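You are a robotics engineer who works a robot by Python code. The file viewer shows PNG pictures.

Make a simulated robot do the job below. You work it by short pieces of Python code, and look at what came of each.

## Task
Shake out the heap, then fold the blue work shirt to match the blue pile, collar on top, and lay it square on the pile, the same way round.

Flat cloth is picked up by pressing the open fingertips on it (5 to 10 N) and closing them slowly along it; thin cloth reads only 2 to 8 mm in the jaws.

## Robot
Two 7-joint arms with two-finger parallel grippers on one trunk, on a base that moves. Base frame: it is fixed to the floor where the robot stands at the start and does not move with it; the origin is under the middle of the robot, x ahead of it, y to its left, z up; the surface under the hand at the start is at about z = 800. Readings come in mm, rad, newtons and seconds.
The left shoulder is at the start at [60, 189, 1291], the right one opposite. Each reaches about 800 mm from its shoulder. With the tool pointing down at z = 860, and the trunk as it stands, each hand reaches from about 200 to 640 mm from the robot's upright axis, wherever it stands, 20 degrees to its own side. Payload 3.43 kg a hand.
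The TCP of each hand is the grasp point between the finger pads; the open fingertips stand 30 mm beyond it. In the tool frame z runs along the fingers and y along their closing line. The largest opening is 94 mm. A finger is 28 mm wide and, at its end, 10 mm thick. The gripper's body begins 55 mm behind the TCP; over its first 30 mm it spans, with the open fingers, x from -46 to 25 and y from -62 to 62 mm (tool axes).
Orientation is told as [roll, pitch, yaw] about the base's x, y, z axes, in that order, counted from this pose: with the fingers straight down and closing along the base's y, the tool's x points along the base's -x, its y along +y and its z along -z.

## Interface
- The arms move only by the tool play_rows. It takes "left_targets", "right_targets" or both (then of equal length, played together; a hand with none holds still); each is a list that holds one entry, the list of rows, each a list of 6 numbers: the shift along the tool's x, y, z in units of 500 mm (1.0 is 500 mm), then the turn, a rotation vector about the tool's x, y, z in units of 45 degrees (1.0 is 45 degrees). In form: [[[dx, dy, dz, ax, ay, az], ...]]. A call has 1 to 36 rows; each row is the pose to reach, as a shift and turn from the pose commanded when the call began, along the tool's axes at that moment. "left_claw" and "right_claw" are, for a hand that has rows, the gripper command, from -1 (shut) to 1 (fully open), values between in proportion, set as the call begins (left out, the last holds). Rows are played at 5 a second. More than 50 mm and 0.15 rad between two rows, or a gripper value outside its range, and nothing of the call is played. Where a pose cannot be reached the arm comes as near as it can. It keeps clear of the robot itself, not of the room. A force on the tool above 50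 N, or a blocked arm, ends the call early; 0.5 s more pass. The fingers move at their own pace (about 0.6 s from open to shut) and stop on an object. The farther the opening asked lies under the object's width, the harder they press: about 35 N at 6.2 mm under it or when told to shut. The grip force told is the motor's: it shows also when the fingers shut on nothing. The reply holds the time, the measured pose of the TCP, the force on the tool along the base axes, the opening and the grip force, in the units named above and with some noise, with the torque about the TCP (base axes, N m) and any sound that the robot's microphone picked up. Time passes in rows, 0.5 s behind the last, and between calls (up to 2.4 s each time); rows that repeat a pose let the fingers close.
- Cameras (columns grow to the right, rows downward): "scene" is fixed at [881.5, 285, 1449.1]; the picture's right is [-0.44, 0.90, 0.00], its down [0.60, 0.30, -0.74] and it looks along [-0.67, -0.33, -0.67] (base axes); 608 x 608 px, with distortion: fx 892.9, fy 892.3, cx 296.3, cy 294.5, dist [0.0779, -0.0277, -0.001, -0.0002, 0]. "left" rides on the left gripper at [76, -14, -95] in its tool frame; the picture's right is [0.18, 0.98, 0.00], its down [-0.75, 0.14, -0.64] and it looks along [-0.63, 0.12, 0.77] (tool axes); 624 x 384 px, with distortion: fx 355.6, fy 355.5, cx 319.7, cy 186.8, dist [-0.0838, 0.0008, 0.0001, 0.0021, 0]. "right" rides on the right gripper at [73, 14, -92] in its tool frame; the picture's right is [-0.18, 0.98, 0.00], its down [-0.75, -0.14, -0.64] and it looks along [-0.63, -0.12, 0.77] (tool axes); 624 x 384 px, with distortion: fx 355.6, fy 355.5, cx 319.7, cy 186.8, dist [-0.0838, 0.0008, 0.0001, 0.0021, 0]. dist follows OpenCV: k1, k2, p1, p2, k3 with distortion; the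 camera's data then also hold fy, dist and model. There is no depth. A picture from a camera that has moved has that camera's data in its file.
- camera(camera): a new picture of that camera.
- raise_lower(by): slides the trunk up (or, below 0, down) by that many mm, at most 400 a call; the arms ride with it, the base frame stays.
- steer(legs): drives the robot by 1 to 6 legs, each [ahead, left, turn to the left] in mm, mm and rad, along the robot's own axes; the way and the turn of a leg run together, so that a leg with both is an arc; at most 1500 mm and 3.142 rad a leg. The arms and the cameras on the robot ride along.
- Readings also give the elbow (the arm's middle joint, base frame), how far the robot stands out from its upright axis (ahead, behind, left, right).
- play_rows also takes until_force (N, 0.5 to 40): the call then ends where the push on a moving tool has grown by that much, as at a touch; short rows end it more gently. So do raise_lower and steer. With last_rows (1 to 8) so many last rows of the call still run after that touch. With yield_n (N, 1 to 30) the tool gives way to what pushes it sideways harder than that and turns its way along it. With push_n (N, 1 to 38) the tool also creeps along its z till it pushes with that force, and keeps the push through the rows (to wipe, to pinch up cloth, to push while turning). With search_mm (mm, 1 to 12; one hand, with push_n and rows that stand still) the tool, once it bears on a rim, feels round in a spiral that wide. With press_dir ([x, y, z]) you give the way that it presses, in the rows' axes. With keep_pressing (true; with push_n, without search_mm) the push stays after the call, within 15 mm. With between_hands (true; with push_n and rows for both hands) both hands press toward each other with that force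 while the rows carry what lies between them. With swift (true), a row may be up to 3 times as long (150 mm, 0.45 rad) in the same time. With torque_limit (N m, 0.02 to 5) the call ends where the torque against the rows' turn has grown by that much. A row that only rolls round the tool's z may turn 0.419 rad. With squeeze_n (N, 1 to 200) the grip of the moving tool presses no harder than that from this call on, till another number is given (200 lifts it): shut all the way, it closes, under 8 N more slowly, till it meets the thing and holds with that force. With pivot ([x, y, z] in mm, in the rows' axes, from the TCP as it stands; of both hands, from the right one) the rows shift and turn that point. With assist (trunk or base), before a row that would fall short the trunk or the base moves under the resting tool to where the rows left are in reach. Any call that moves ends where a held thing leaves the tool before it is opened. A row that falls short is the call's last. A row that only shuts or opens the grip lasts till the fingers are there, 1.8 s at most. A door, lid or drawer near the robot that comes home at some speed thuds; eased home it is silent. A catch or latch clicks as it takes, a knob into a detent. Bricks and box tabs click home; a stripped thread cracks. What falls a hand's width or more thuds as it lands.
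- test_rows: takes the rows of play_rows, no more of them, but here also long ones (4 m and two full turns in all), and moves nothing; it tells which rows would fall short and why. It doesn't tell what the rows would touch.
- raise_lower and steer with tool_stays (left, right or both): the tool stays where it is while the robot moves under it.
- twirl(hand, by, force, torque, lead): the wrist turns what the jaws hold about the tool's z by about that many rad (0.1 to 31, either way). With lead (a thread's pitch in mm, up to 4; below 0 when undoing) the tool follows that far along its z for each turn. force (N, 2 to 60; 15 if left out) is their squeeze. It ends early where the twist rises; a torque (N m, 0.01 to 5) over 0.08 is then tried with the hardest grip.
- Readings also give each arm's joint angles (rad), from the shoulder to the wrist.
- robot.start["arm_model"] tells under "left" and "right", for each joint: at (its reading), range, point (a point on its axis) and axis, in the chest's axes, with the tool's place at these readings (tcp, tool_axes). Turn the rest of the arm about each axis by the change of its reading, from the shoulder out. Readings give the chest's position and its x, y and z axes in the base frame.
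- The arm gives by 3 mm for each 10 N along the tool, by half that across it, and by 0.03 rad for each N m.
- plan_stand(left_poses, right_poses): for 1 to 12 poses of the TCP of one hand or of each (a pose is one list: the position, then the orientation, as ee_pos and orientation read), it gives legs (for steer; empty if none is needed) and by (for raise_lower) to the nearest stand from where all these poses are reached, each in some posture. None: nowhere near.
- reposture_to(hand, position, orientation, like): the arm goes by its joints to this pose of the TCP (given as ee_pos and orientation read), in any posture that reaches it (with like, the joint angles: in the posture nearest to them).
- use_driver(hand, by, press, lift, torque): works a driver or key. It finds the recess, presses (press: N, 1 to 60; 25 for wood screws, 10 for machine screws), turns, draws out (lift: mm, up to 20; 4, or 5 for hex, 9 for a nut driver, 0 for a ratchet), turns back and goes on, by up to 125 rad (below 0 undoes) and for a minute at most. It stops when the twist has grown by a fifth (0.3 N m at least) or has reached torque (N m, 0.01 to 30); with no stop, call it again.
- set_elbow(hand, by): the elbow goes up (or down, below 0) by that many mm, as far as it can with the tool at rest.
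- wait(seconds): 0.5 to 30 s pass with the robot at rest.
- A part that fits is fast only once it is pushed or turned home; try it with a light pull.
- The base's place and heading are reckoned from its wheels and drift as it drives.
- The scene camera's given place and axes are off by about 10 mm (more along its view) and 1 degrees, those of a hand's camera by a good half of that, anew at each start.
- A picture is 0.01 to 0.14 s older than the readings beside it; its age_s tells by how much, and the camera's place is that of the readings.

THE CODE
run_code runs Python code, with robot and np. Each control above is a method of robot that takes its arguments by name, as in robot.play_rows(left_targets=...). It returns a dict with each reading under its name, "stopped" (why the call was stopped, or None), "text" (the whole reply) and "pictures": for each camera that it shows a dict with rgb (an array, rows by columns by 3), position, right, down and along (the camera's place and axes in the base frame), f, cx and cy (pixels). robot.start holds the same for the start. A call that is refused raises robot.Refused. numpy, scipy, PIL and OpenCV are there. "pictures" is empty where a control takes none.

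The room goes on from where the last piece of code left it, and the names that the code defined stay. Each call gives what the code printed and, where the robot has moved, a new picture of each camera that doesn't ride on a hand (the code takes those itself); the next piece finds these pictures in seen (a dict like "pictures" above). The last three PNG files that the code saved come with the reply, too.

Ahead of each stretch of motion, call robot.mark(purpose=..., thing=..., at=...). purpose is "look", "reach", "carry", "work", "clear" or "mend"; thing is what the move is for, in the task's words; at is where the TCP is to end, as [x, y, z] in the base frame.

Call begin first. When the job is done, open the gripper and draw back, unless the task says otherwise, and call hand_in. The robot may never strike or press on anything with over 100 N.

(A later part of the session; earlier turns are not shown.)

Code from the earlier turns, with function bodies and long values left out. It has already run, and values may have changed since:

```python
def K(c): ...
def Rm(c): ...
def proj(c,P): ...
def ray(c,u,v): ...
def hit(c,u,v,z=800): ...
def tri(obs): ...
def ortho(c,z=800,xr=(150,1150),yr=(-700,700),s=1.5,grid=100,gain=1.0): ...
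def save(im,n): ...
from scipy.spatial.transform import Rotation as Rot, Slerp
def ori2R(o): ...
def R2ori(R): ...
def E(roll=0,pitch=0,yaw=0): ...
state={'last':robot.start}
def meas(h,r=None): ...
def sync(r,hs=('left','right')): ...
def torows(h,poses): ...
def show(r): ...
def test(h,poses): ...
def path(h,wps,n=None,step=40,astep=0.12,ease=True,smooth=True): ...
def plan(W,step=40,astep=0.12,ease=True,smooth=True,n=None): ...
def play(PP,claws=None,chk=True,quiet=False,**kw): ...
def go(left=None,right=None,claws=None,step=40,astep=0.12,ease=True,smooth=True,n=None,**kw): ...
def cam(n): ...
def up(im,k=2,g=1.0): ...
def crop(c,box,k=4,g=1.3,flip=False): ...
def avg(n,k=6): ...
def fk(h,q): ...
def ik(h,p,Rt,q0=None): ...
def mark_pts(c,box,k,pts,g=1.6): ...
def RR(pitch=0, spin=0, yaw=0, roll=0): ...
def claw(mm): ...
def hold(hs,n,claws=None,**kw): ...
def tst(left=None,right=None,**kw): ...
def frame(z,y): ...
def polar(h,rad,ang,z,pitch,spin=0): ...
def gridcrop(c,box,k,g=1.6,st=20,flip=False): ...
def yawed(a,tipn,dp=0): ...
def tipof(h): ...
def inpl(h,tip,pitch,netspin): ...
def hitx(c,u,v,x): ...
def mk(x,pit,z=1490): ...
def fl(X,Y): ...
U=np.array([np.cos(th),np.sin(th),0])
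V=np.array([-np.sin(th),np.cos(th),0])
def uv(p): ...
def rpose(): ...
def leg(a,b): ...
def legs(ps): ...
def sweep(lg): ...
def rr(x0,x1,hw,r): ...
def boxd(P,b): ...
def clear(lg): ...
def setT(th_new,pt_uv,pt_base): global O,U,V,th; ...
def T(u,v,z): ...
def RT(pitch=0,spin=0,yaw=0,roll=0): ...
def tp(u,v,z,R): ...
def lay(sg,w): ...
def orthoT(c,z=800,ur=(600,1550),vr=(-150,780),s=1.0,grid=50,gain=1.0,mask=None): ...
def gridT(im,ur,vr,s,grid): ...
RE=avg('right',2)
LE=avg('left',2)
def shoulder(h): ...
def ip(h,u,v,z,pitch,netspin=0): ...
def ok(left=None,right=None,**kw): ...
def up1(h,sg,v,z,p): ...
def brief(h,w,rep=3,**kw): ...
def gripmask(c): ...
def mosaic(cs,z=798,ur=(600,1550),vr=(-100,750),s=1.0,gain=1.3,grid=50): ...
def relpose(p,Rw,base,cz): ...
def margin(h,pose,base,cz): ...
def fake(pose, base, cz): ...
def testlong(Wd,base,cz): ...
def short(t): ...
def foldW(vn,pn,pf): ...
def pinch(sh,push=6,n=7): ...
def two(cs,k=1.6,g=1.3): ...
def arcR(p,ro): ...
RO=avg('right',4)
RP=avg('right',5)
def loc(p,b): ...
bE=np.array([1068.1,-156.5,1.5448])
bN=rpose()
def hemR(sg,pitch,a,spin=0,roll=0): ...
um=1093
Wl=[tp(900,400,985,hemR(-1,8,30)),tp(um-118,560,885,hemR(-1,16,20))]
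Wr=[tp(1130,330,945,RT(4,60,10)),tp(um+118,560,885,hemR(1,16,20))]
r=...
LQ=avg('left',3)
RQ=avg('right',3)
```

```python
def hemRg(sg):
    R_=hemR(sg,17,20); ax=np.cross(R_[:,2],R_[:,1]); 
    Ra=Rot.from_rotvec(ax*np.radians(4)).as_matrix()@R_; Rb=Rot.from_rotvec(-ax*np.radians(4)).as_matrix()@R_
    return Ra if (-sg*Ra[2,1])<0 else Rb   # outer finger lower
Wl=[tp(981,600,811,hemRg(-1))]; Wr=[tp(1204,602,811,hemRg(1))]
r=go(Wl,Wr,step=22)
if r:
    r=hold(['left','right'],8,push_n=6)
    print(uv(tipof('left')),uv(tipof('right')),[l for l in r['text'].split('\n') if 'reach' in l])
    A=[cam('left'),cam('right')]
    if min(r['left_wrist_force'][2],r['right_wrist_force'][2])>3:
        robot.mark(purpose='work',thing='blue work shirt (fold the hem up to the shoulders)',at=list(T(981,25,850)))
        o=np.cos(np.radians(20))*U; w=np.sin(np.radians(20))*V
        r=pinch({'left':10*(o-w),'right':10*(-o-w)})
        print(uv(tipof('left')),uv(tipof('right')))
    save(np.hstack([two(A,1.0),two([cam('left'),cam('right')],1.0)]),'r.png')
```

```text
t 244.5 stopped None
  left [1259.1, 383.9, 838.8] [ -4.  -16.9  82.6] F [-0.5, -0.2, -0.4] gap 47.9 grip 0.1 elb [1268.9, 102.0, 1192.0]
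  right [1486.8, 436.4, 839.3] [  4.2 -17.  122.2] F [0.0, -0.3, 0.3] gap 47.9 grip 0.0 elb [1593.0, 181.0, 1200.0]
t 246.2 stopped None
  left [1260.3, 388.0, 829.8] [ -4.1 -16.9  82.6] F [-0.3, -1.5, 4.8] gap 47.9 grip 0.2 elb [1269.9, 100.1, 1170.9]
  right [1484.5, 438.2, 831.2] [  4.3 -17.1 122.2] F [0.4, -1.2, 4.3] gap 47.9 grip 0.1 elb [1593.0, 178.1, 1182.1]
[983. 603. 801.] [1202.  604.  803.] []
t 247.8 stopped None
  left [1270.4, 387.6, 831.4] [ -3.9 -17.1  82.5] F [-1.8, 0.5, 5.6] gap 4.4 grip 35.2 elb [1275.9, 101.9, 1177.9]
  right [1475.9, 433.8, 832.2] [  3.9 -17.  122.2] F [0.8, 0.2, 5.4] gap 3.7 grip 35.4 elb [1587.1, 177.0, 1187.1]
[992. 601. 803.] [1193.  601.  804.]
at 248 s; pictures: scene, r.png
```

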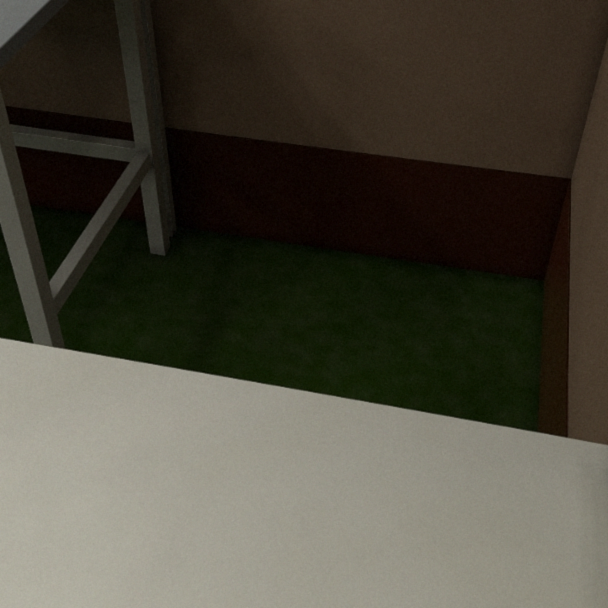

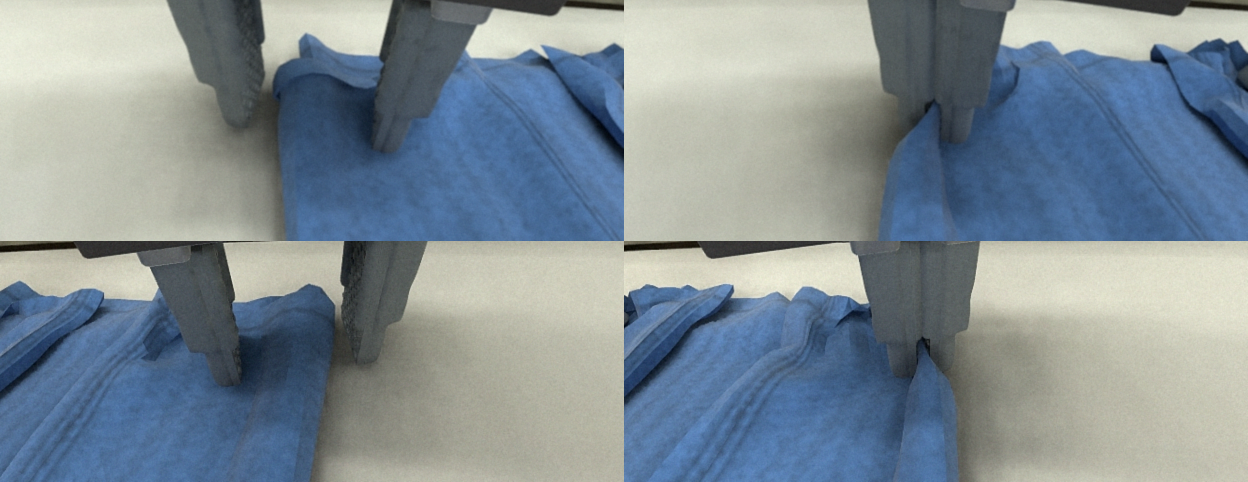

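```python
um=1092.5
def harc(sg,w): return [tp(um+sg*hw,v,z,RT(p,0,sg*a)) for v,z,p,a,hw in w]
w1=[(592,845,18,26,102),(555,925,22,48,103),(490,995,26,72,103),(425,1030,28,88,103)]
if ok(harc(-1,w1),harc(1,w1),step=25):
    r=go(harc(-1,w1),harc(1,w1),step=25)
    A=[cam('left'),cam('right')]
    r=robot.steer(legs=[[-220,0,0]]); sync(r); show(r); print(rpose(),uv(tipof('left')),uv(tipof('right')))
    LR=avg('left',2); RR_=avg('right',2)
    save(np.hstack([two(A,1.0),two([LR,RR_],1.0)]),'r.png')
    save(np.hstack([orthoT(c,803,(900,1290),(-80,330),0.7,50,1.4) for c in (LR,RR_)]),'a.png')
```

```text
t 251.3 stopped None
  left [1295.0, 219.2, 1053.0] [ -0.3 -28.3  14.8] F [0.9, 0.3, -0.8] gap 4.4 grip 34.8 elb [1256.0, -2.0, 1417.0]
  right [1525.4, 270.8, 1053.9] [   0.3  -28.5 -169.4] F [-1.6, -0.4, -0.3] gap 3.7 grip 35.4 elb [1648.0, 106.9, 1438.1]
t 254.3 stopped None
  left [1342.6, 4.7, 1053.5] [ -0.2 -28.3  14.8] F [0.9, 0.6, -1.0] gap 4.4 grip 35.5 elb [1303.0, -214.9, 1417.1]
  right [1573.2, 56.3, 1054.3] [   0.   -28.3 -169.4] F [-1.3, -0.3, -0.2] gap 3.7 grip 34.9 elb [1694.9, -105.9, 1439.0]
[1089.73697395 -271.39718989    1.56583384] [ 989.  204. 1027.] [1197.  205. 1028.]
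at 255 s; pictures: scene, r.png, a.png
```

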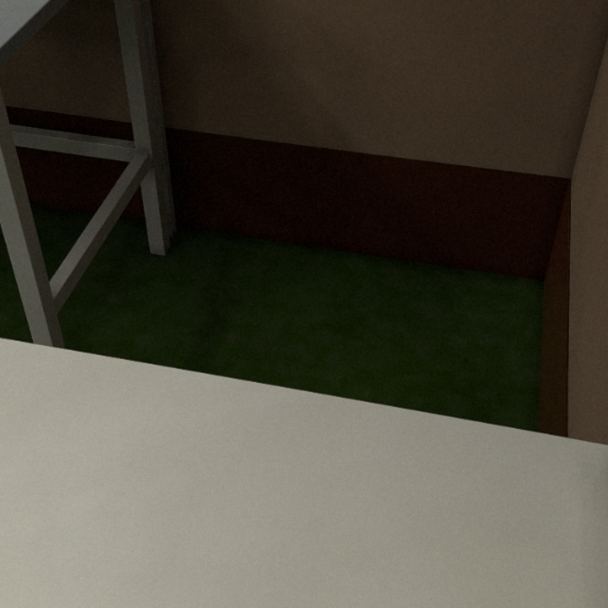

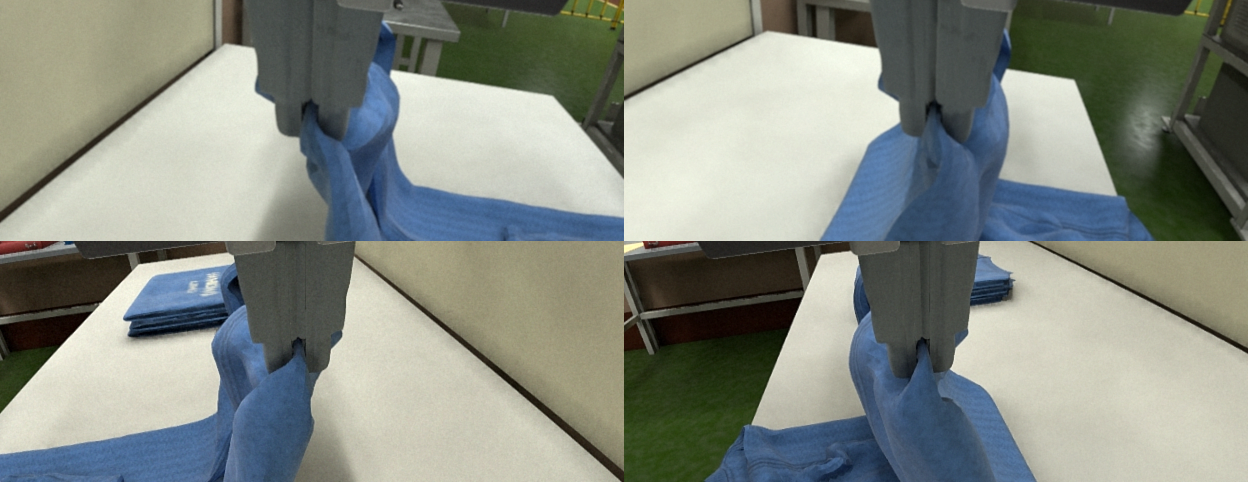

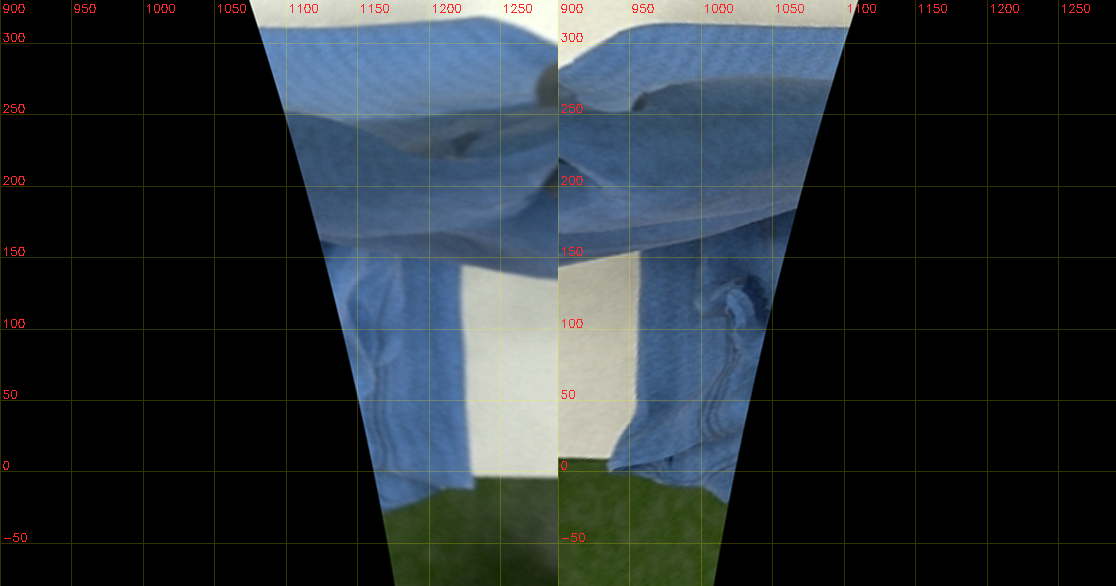

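```python
w2=[(140,995,26,108,103),(80,925,22,132,103),(40,862,18,152,103),(24,828,17,160,103)]
if ok(harc(-1,w2),harc(1,w2),step=22):
    r=go(harc(-1,w2),harc(1,w2),step=22)
    LS=avg('left',2); RS=avg('right',2); save(two([LS,RS],1.6,1.4),'r.png')
    save(np.hstack([orthoT(LS,810,(900,1150),(-100,120),0.55,50,1.4),orthoT(RS,810,(1040,1290),(-100,120),0.55,50,1.4)]),'a.png')
```

```text
t 258.6 stopped None
  left [1390.0, -158.0, 855.6] [  0.  -17.2 -57.3] F [0.2, 0.1, 0.0] gap 4.4 grip 34.7 elb [1358.1, -190.9, 1311.9]
  right [1597.7, -113.0, 856.7] [  0.3 -17.  -97.7] F [-0.3, -0.2, 0.2] gap 3.7 grip 34.3 elb [1626.1, -101.9, 1320.9]
at 259 s; pictures: scene, r.png, a.png
```

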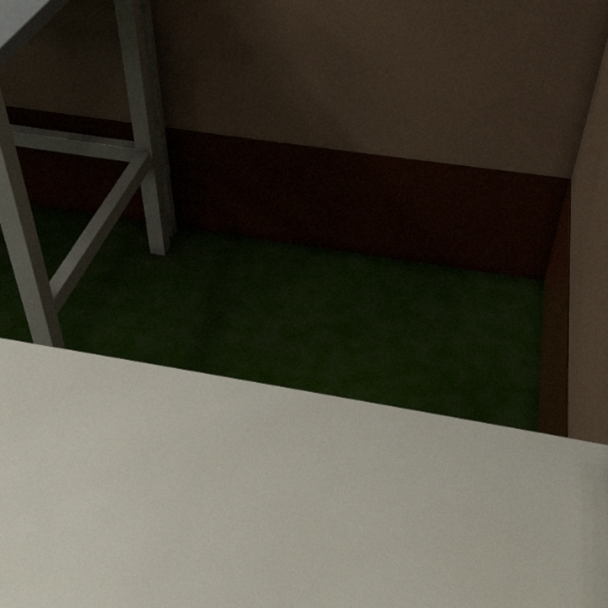

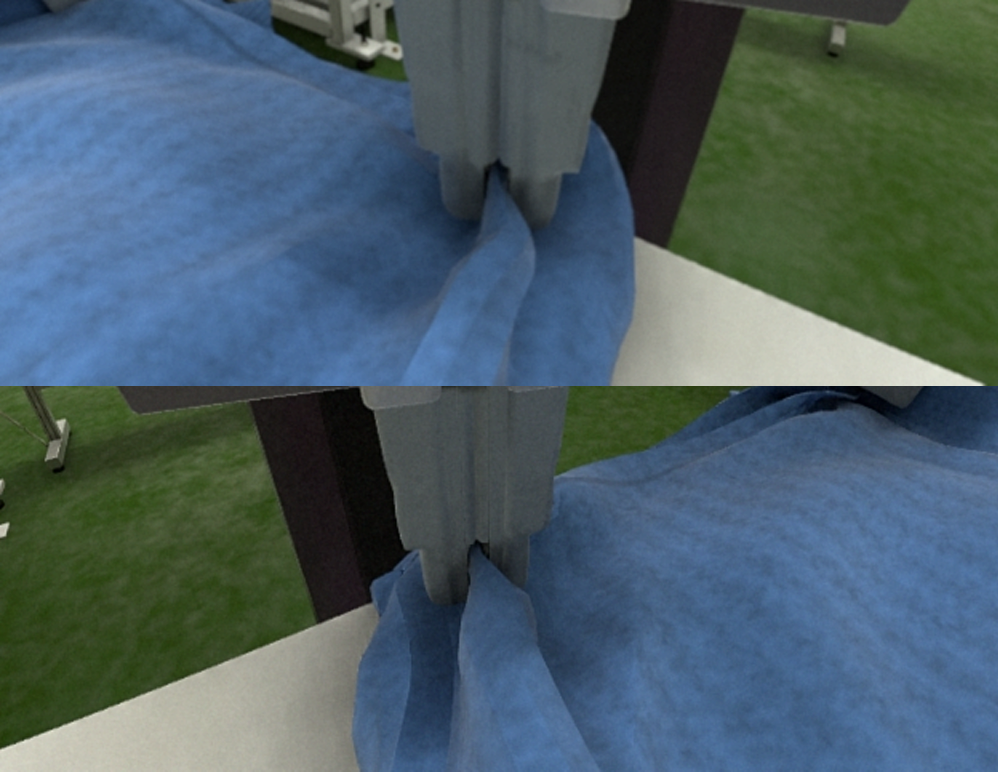

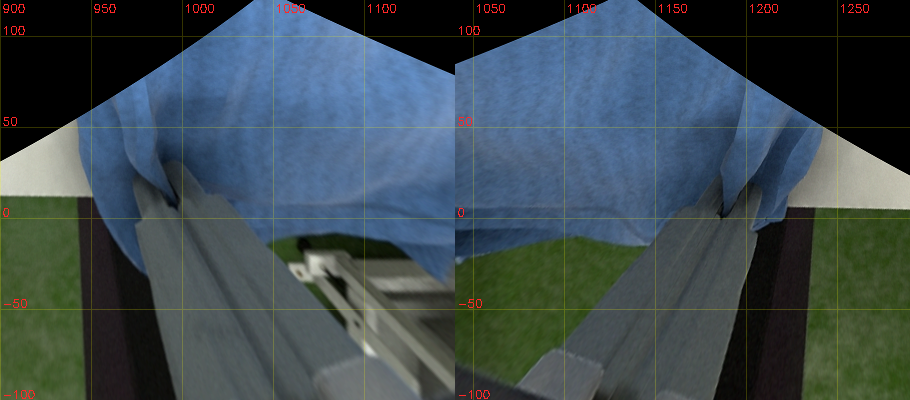

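```python
def hin(sg,hw,v,z,ro,a=165):
    # tool leans inward by ro about the v axis; spun by a about its own axis
    R_=Rot.from_rotvec(V*np.radians(sg*ro)).as_matrix()@RT(8,0,sg*a); return tp(um+sg*hw,v,z,R_)
print(hin(-1,100,20,820,45)[1][:,2]@U)
def W3(sg,ro): return [hin(sg,98,42,880,ro*.5),hin(sg,66,50,905,ro*.9),hin(sg,56,38,868,ro),hin(sg,78,28,836,ro),hin(sg,103,23,822,ro)]
robot.mark(purpose='mend',thing='blue work shirt (tuck the side flaps under)',at=list(T(um-103,23,845)))
for ro in (50,42,35):
    if ok(W3(-1,ro),W3(1,ro),step=18):
        print(ro); r=go(W3(-1,ro),W3(1,ro),step=18); break
LS=avg('left',2); RS=avg('right',2); save(two([LS,RS],1.6,1.4),'r.png')
save(np.hstack([orthoT(LS,810,(900,1150),(-100,120),0.55,50,1.4),orthoT(RS,810,(1040,1290),(-100,120),0.55,50,1.4)]),'a.png')
```

```text
0.7256957118370908
left hand would fall short: row 2, 3, 4, 5, 6, 7, 8, 9, 10, 11, 12, 13, 14, 15 (row 2: joint 3, 7 at its end (1 is at the shoulder); short by 7.0 mm and 0.052 rad; another posture of the arm reaches the last pose; with assist the robot looks for a place from which the rows are in reach)
right hand would fall short: row 2, 3, 4, 5, 6, 7, 8, 9, 10, 11, 12, 13, 14, 15 (row 2: joint 3, 7 at its end (1
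left hand would fall short: row 2, 3, 4, 5, 6, 7, 8, 9, 10, 11, 12, 13, 14 (row 2: joint 3, 7 at its end (1 is at the shoulder); short by 7.0 mm and 0.052 rad; another posture of the arm reaches the last pose; with assist the robot looks for a place from which the rows are in reach)
right hand would fall short: row 2, 3, 4, 5, 6, 7, 8, 9, 10, 11, 12, 13, 14 (row 2: joint 3, 7 at its end (1 is at t
left hand would fall short: row 2, 3, 4, 5, 6, 7, 8, 9, 10, 11, 12, 13 (row 2: joint 3, 7 at its end (1 is at the shoulder); short by 5.0 mm and 0.035 rad; another posture of the arm reaches the last pose; with assist the robot looks for a place from which the rows are in reach)
right hand would fall short: row 2, 3, 4, 5, 6, 7, 8, 9, 10, 11, 12, 13 (row 2: joint 3, 7 at its end (1 is at the shoul
at 259 s; pictures: scene, r.png, a.png
```

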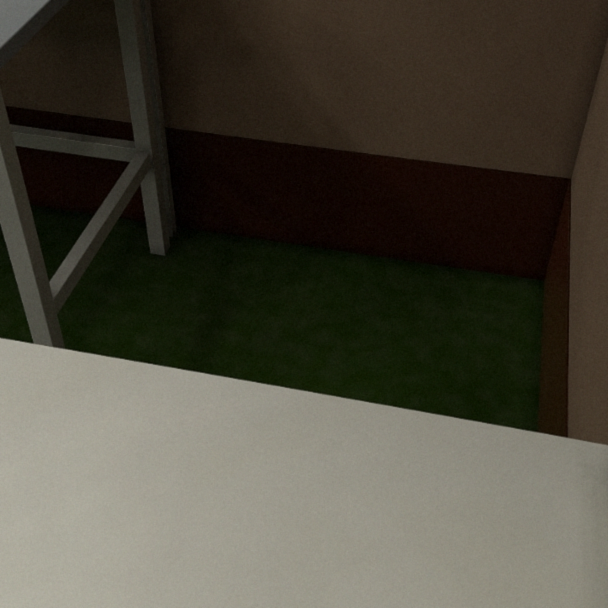

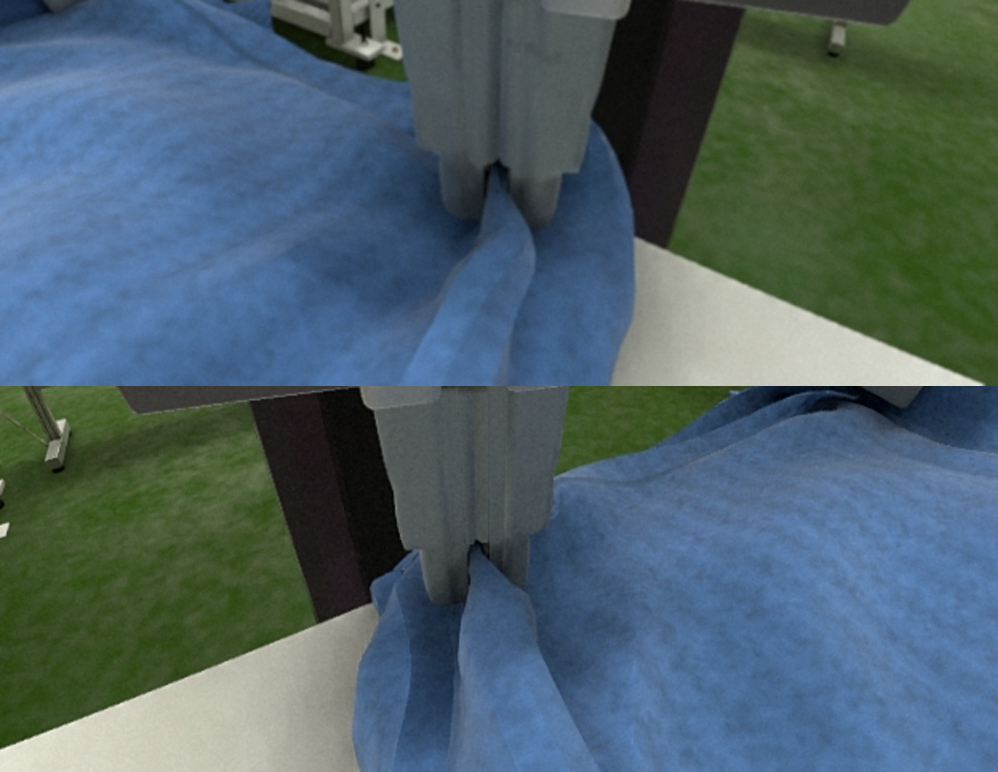

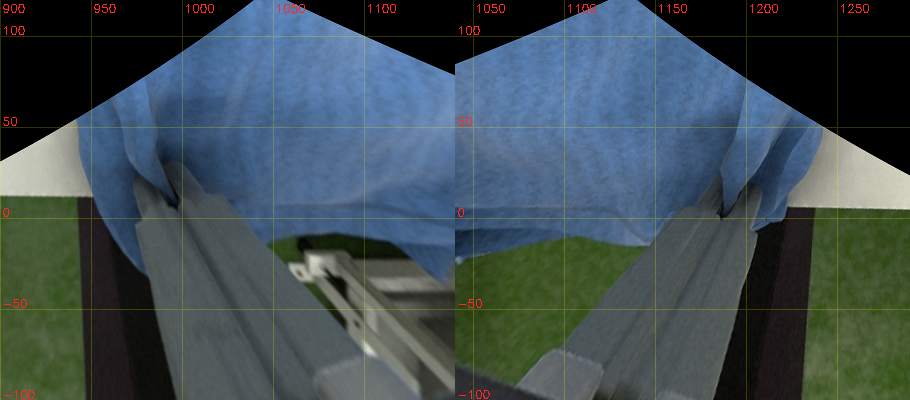

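```python
print(state['last']['left_joint angles'],state['last']['right_joint angles'])
def hin(sg,hw,v,z,ro,a,pb=15):
    R_=Rot.from_rotvec(V*np.radians(sg*ro)).as_matrix()@RT(-pb,sg*a); return tp(um+sg*hw,v,z,R_)
def W3(sg,ro,a,pb): return [hin(sg,98,42,880,ro*.6,(160+a)/2-8,pb),hin(sg,66,50,905,ro,a,pb),hin(sg,56,38,868,ro,a,pb),hin(sg,78,28,836,ro,a,pb),hin(sg,103,23,822,ro,a,pb)]
def okq(l,r_,**kw):
    PP=plan({'left':l,'right':r_},**kw); return short(robot.test_rows(**{h+'_targets':[torows(h,p[:36])] for h,p in PP.items()})['text'])
for ro,a,pb in [(40,120,20),(30,135,20),(30,125,15),(25,140,25),(35,130,28),(22,150,30)]:
    print(ro,a,pb,okq(W3(-1,ro,a,pb),W3(1,ro,a,pb),step=18))
```

```text
[-0.208, 0.517, 1.3, 1.147, 0.365, 0.459, -2.927] [-0.202, 0.679, 0.979, 1.421, 0.445, 0.351, -3.033]
40 120 20 every row is in reach
30 135 20 left row 13 (row 13: joint 3, 7 at its end ; short by 9.0 mm and 0.017 rad / right row 13 (row 13: joint 3, 7 at its end ; short by 9.0 mm and 0.017 rad
30 125 15 every row is in reach
25 140 25 every row is in reach
35 130 28 every row is in reach
22 150 30 every row is in reach
at 259 s; pictures: scene
```

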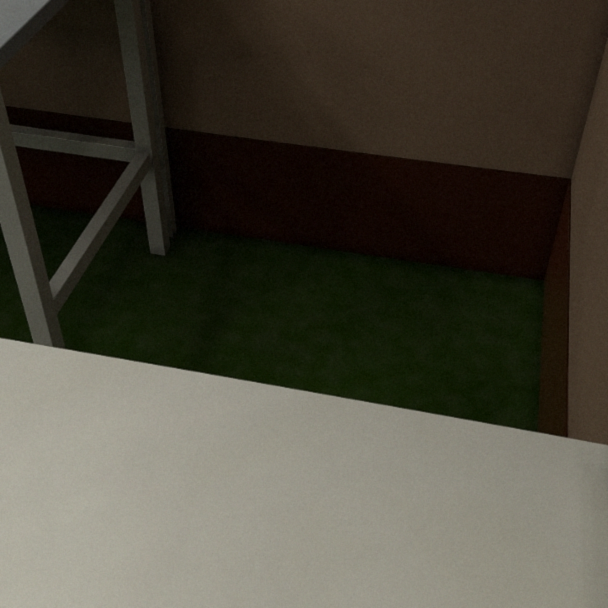

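```python
r=go(W3(-1,35,130,28),W3(1,35,130,28),step=18)
LS=avg('left',2); RS=avg('right',2); save(two([LS,RS],1.6,1.4),'r.png')
print(uv(LS['position']),uv(RS['position']))
save(np.hstack([orthoT(LS,808,(900,1150),(-100,160),0.55,50,1.4),orthoT(RS,808,(1040,1290),(-100,160),0.55,50,1.4)]),'a.png')
```

```text
t 262.2 stopped None
  left [1379.1, -156.2, 843.0] [  4.3 -42.6 -37.6] F [0.3, 0.7, -0.1] gap 4.4 grip 34.8 elb [1290.8, -186.0, 1246.0]
  right [1607.3, -105.9, 843.5] [  -4.5  -42.6 -117.4] F [-1.6, -0.2, 1.5] gap 3.7 grip 34.5 elb [1698.1, -89.2, 1250.0]
[883. 118. 860.] [1300.  113.  860.]
at 262 s; pictures: scene, r.png, a.png
```

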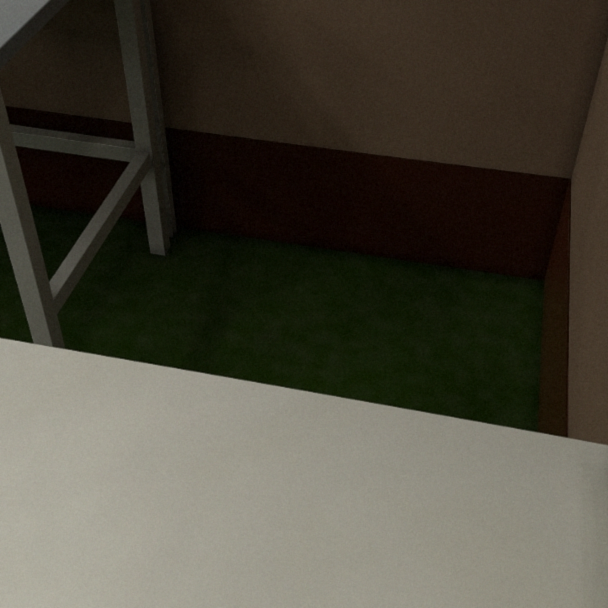

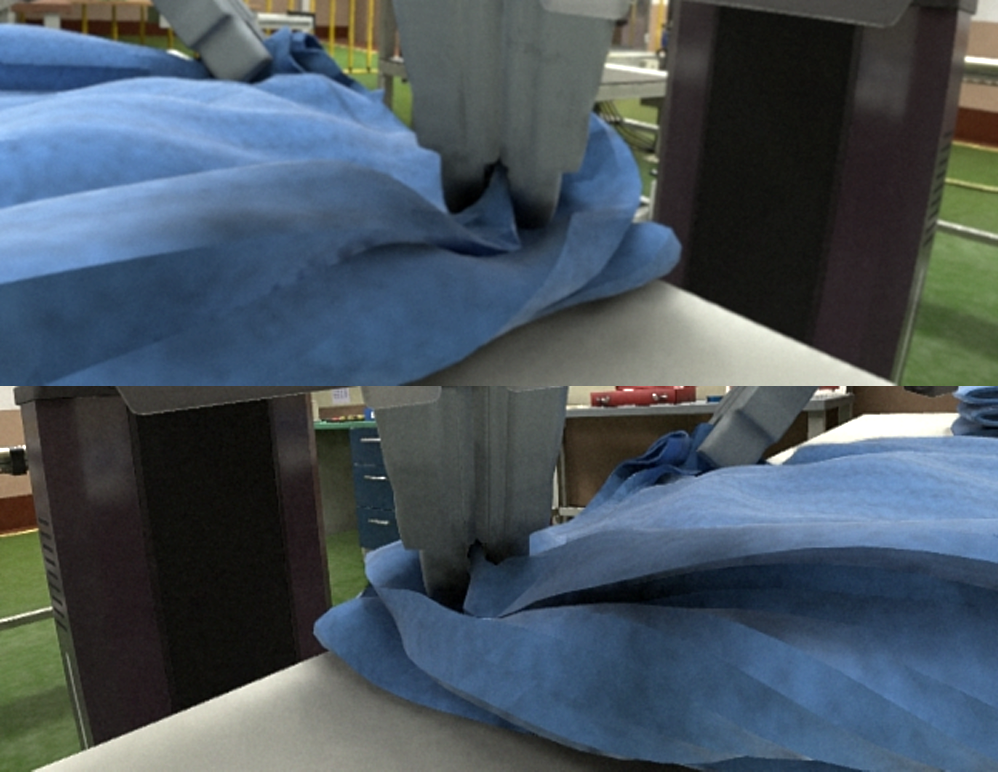

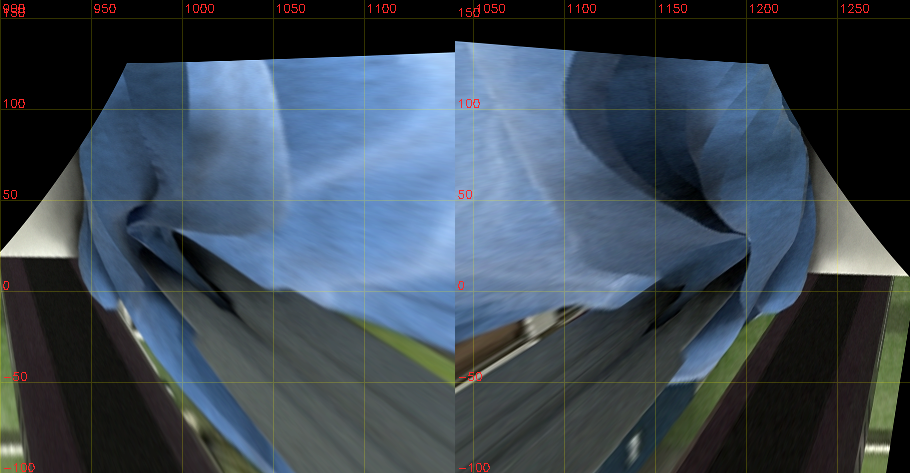

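```python
def W4(sg): return [hin(sg,102,36,865,24,118,20),hin(sg,100,60,925,12,100,10)]
print(okq(W4(-1),W4(1),step=18))
r=go(W4(-1),W4(1),step=18)
LS=avg('left',3); RS=avg('right',3); save(two([LS,RS],2,1.5),'r.png')
print(uv(LS['position']),uv(RS['position']))
```

```text
every row is in reach
t 264.6 stopped None
  left [1383.8, -126.2, 952.7] [ -7.8 -13.6   2.3] F [0.3, 0.3, -0.8] gap 4.1 grip 35.1 elb [1344.9, -225.8, 1393.1]
  right [1590.1, -80.6, 953.2] [   7.9  -13.4 -157.3] F [-0.7, -0.4, -0.3] gap 3.7 grip 35.0 elb [1665.1, -155.8, 1393.8]
[ 892.   84. 1028.] [1291.   81. 1027.]
at 265 s; pictures: scene, r.png
```

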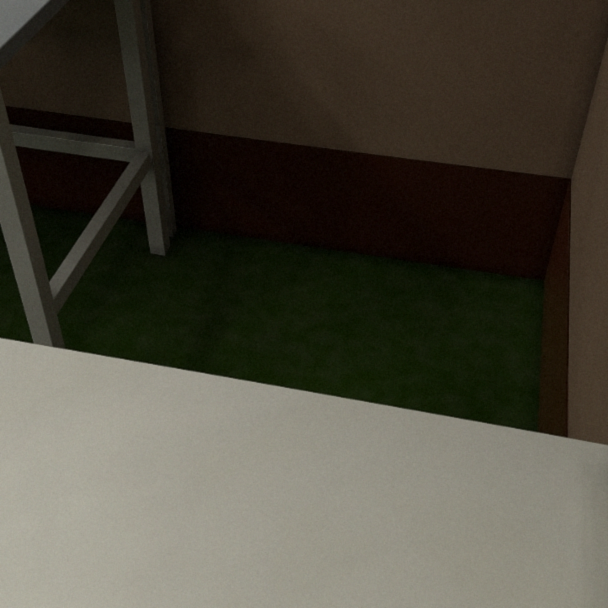

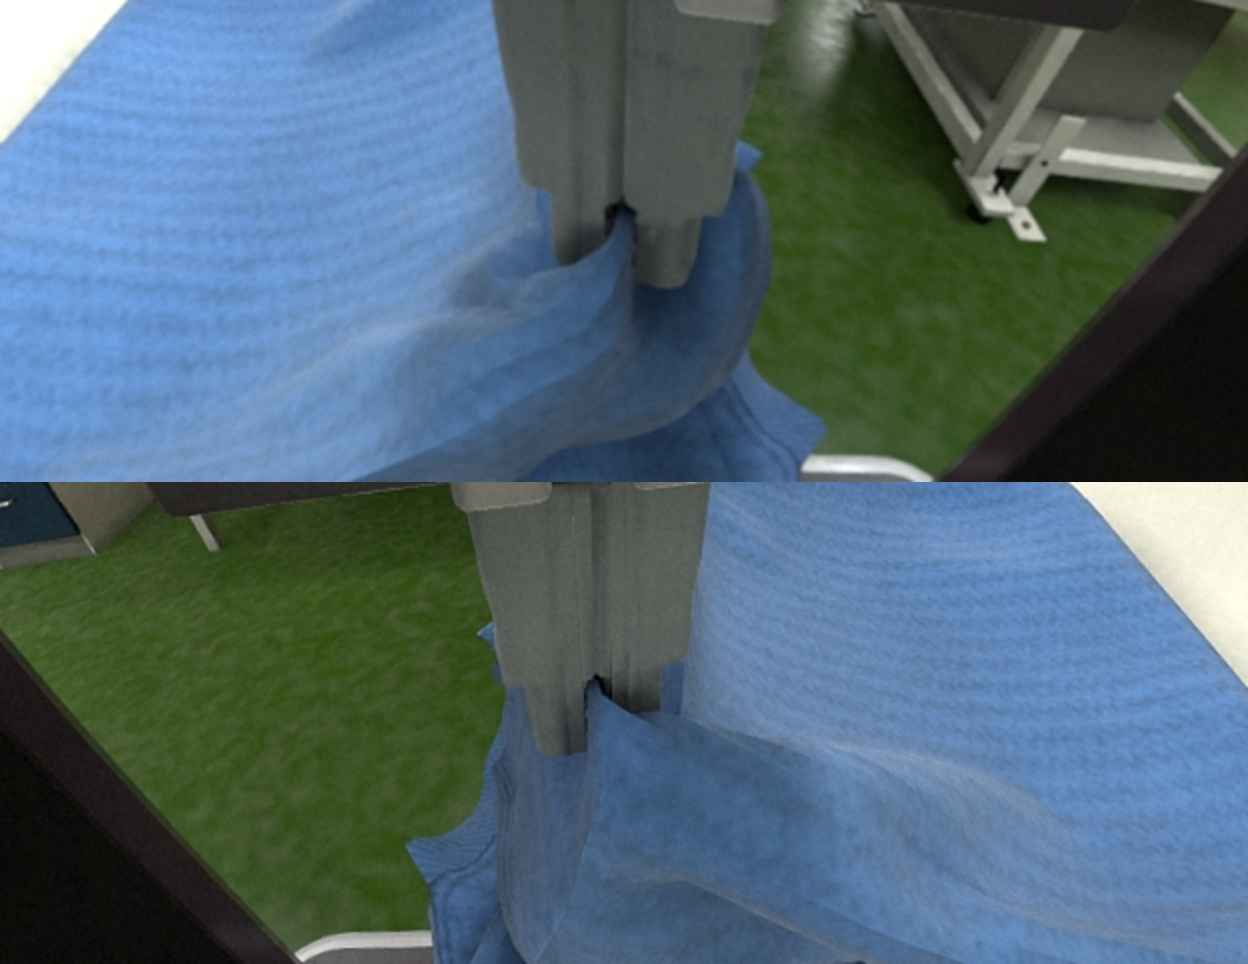

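```python
w5=[(130,995,22,82,102),(225,1050,26,52,103),(330,1066,34,14,103)]
print(okq(harc(-1,w5),harc(1,w5),step=25))
r=go(harc(-1,w5),harc(1,w5),step=25)
print(r['left_joint angles'],r['right_joint angles'])
LS=avg('left',3); RS=avg('right',3); save(two([LS,RS],1.6,1.5),'r.png')
```

```text
every row is in reach
t 269.3 stopped None
  left [1329.8, 116.5, 1089.5] [ -0.2 -34.1  88.4] F [-0.1, -0.2, -0.3] gap 4.1 grip 35.2 elb [1342.1, -199.0, 1447.0]
  right [1538.3, 162.2, 1089.4] [-1.000e-01 -3.400e+01  1.166e+02] F [-0.1, -0.3, 0.2] gap 3.7 grip 35.1 elb [1656.1, -130.9, 1446.0]
[-0.133, 0.412, 0.611, 1.429, 0.578, 0.117, -0.665] [-0.127, 0.403, 0.628, 1.414, 0.576, 0.124, -0.677]
at 270 s; pictures: scene, r.png
```

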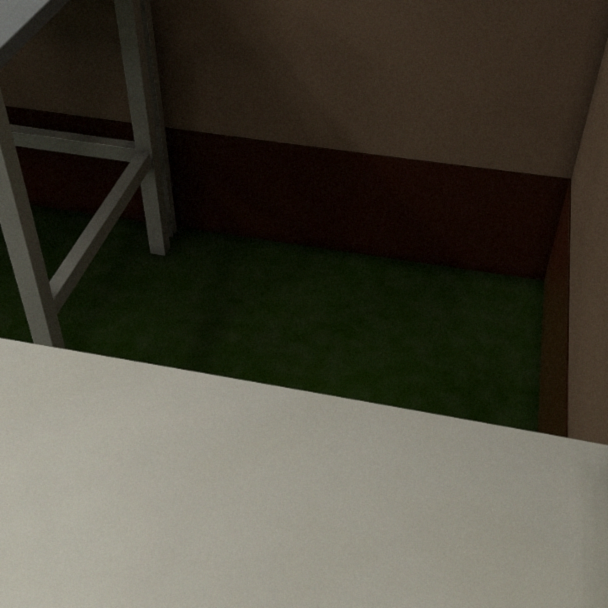

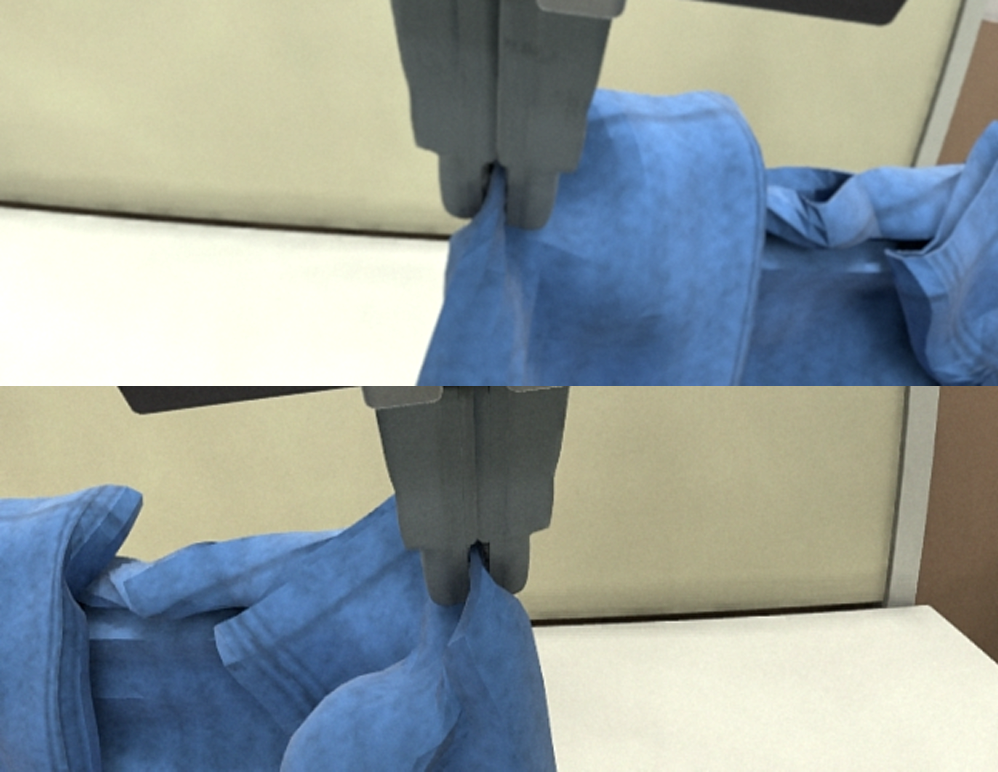

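```python
def hp(h,sg,hw,v,z,p):
    P=T(um+sg*hw,v,z); d=P-shoulder(h); Rn=RR(p,0,np.degrees(np.arctan2(d[1],d[0]))); return (P-30*Rn[:,2],Rn)
def hps(w): return [hp('left',-1,*x) for x in w],[hp('right',1,*x) for x in w]
robot.mark(purpose='work',thing='blue work shirt (fold the hem up to the shoulders)',at=list(T(um-103,15,845)))
Wl,Wr=hps([(103,330,1066,40),(104,330,1066,80)])
t=okq(Wl,Wr); print(t)
if 'every' in t:
    r=go(Wl,Wr)
    r=robot.steer(legs=[[-140,0,0]]); sync(r); print(rpose(),uv(tipof('left')),uv(tipof('right')),r['left_joint angles'],r['right_joint angles'])
    LS=avg('left',3); RS=avg('right',3); save(two([LS,RS],1.6,1.5),'r.png')
```

```text
every row is in reach
t 272.1 stopped None
  left [1329.6, 103.5, 1070.1] [  1.7 -80.   91.5] F [0.0, -0.2, -0.5] gap 4.1 grip 34.8 elb [1349.9, -242.9, 1339.0]
  right [1542.4, 150.2, 1069.4] [ -0.5 -79.9 111.8] F [-0.5, -0.2, 0.2] gap 3.7 grip 35.1 elb [1667.9, -175.0, 1336.9]
[1083.41729431 -408.47874098    1.56283384] [ 989.  193. 1065.] [1197.  192. 1065.] [-0.159, 0.152, 1.62, 0.946, 0.005, -0.97, -0.007] [-0.15, 0.145, 1.635, 0.929, -0.009, -0.963, 0.002]
at 275 s; pictures: scene, r.png
```

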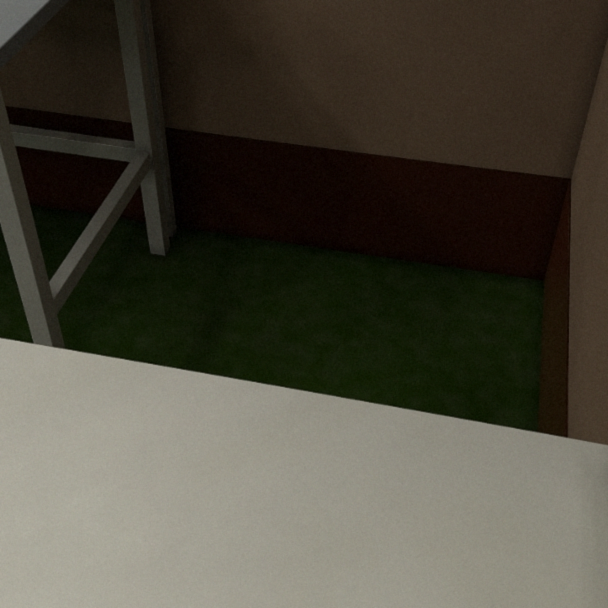

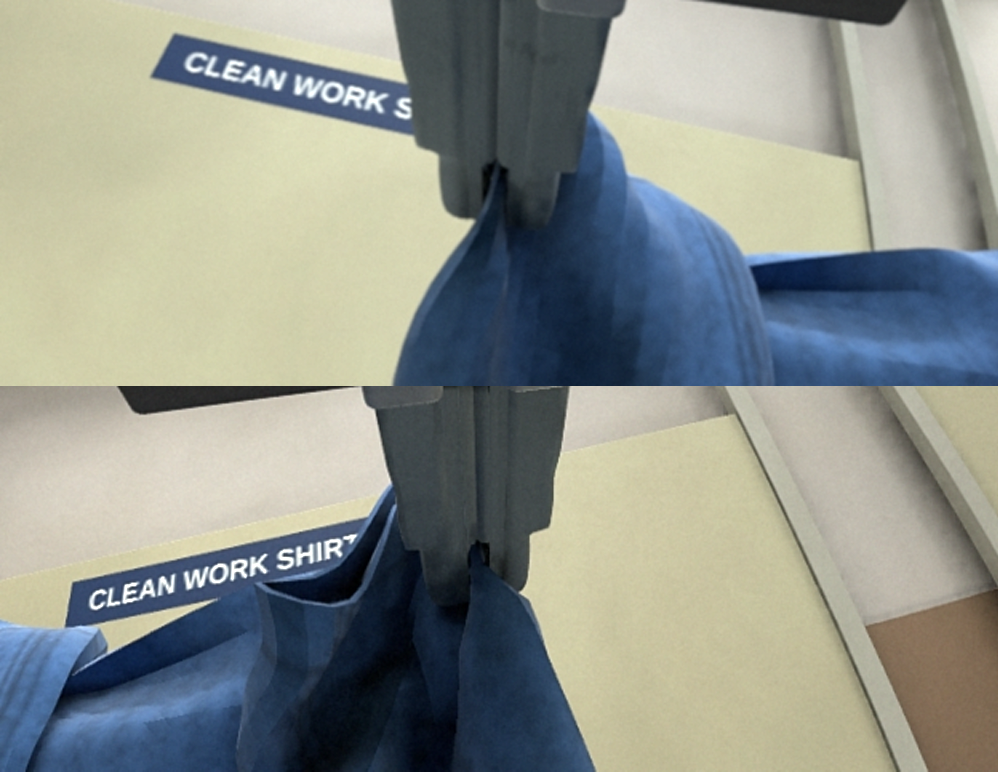

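```python
Wl,Wr=hps([(104,135,1005,80),(104,80,925,78),(104,44,862,74),(104,30,832,70)])
t=okq(Wl,Wr,step=22); print(t)
if 'every' in t:
    r=go(Wl,Wr,step=22); print(r['left_joint angles'])
    LS=avg('left',3); RS=avg('right',3); save(two([LS,RS],1.6,1.7),'r.png')
```

```text
every row is in reach
t 279.1 stopped None
  left [1392.4, -189.1, 842.0] [  0.  -69.9  88.6] F [-0.6, -0.2, 0.6] gap 4.1 grip 35.3 elb [1388.0, -339.0, 1182.0]
  right [1606.2, -141.7, 841.7] [ -0.3 -69.9 113.9] F [0.3, 0.2, 2.0] gap 3.7 grip 35.0 elb [1665.8, -284.2, 1182.0]
[-0.206, 1.037, 1.415, 0.977, -0.03, -1.511, -0.009]
at 279 s; pictures: scene, r.png
```

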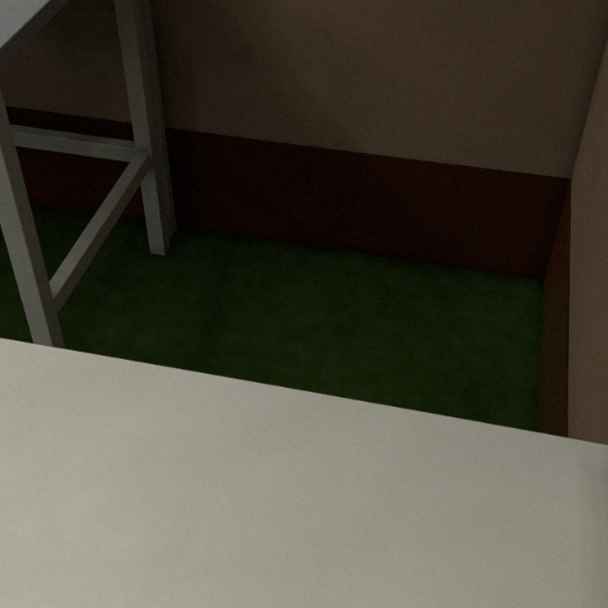

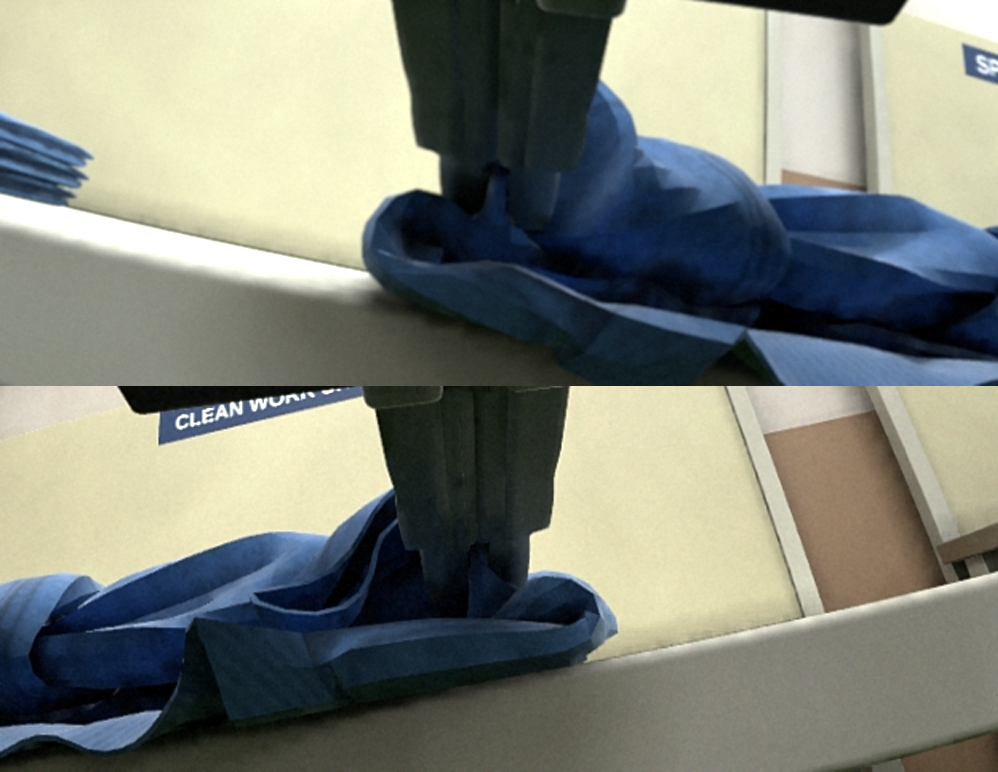

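```python
robot.mark(purpose='clear',thing='blue work shirt',at=list(T(um-110,-70,860)))
r=hold(['left','right'],2,{'left':claw(26),'right':claw(26)},quiet=True)
Wl,Wr=hps([(106,0,836,68),(110,-45,850,56)])
t=okq(Wl,Wr,step=18); print(t)
r=go(Wl,Wr,step=18)
LS=avg('left',3); RS=avg('right',3); save(two([LS,RS],1.6,1.7),'r.png')
```

```text
every row is in reach
t 281.6 stopped None
  left [1402.2, -260.1, 866.2] [  0.5 -56.1  85.9] F [-0.8, -0.3, 0.2] gap 26.2 grip 0.0 elb [1394.0, -338.0, 1236.8]
  right [1628.3, -210.6, 866.1] [ -0.4 -56.  116.1] F [-0.4, 0.0, 0.5] gap 25.5 grip 0.1 elb [1658.9, -283.8, 1238.1]
at 282 s; pictures: scene, r.png
```

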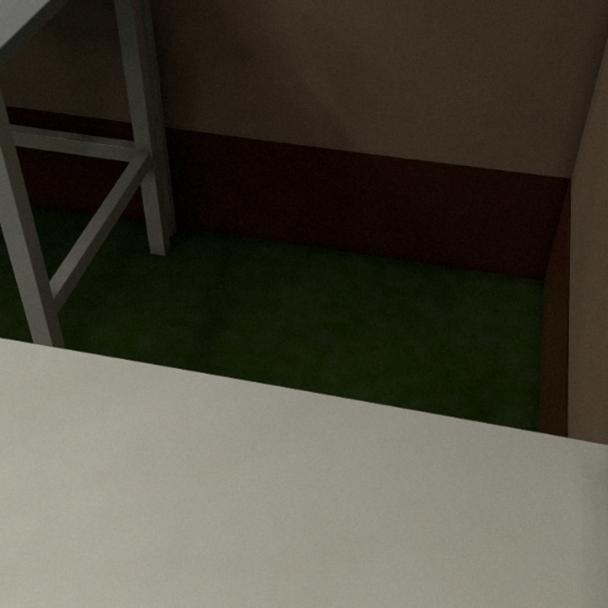

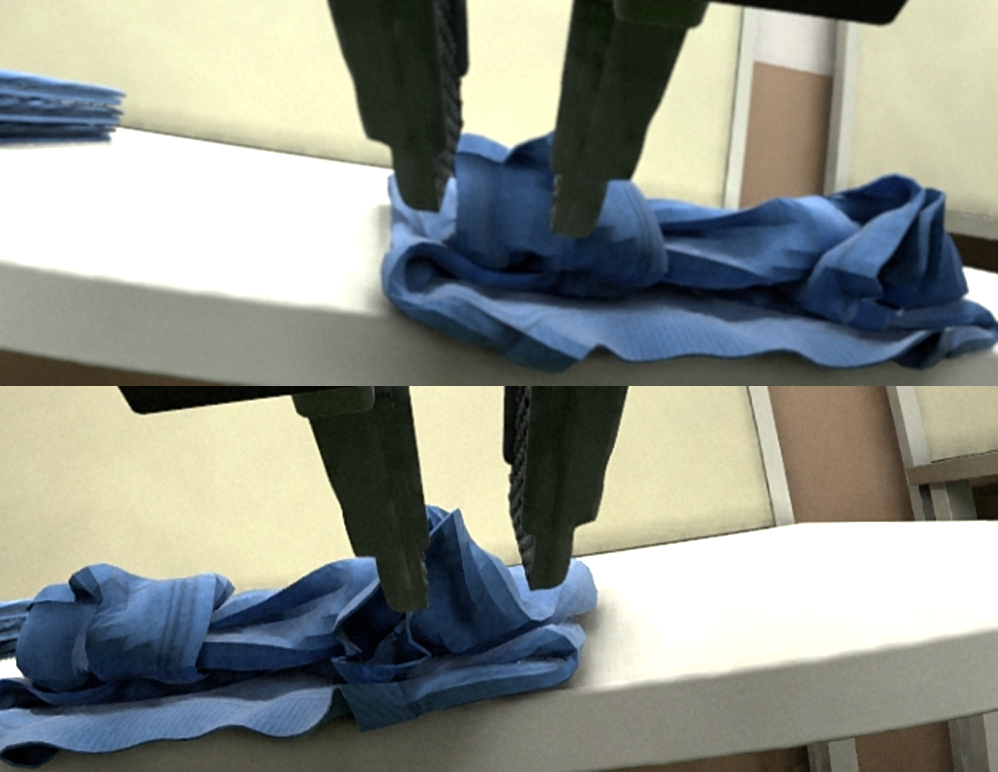

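```python
robot.mark(purpose='reach',thing='hem of the blue work shirt',at=list(T(um-90,10,980)))
for p in (5,12,20):
    Wl,Wr=hps([(104,-35,905,35),(95,-15,955,p)])
    t=okq(Wl,Wr); print(p,t)
    if 'every' in t: break
r=go(Wl,Wr,claws={'left':claw(60),'right':claw(60)}); print(r['left_joint angles'])
LU=avg('left',4); RU=avg('right',4); save(two([LU,RU],1.8,1.4),'r.png')
save(np.hstack([orthoT(c,818,(920,1270),(-60,350),0.65,50,1.4) for c in (LU,RU)]),'a.png')
```

```text
5 every row is in reach
t 284.0 stopped None
  left [1411.1, -205.6, 984.7] [-0.1 -5.1 85.3] F [-0.2, -0.1, -0.5] gap 60.2 grip 0.2 elb [1402.8, -336.0, 1439.0]
  right [1597.5, -164.0, 984.7] [ -0.2  -4.8 116.9] F [0.1, -0.3, 0.0] gap 59.5 grip 0.1 elb [1656.1, -276.8, 1441.0]
[-0.278, 0.363, 0.747, 1.742, 0.009, 0.201, -0.024]
at 284 s; pictures: scene, r.png, a.png
```

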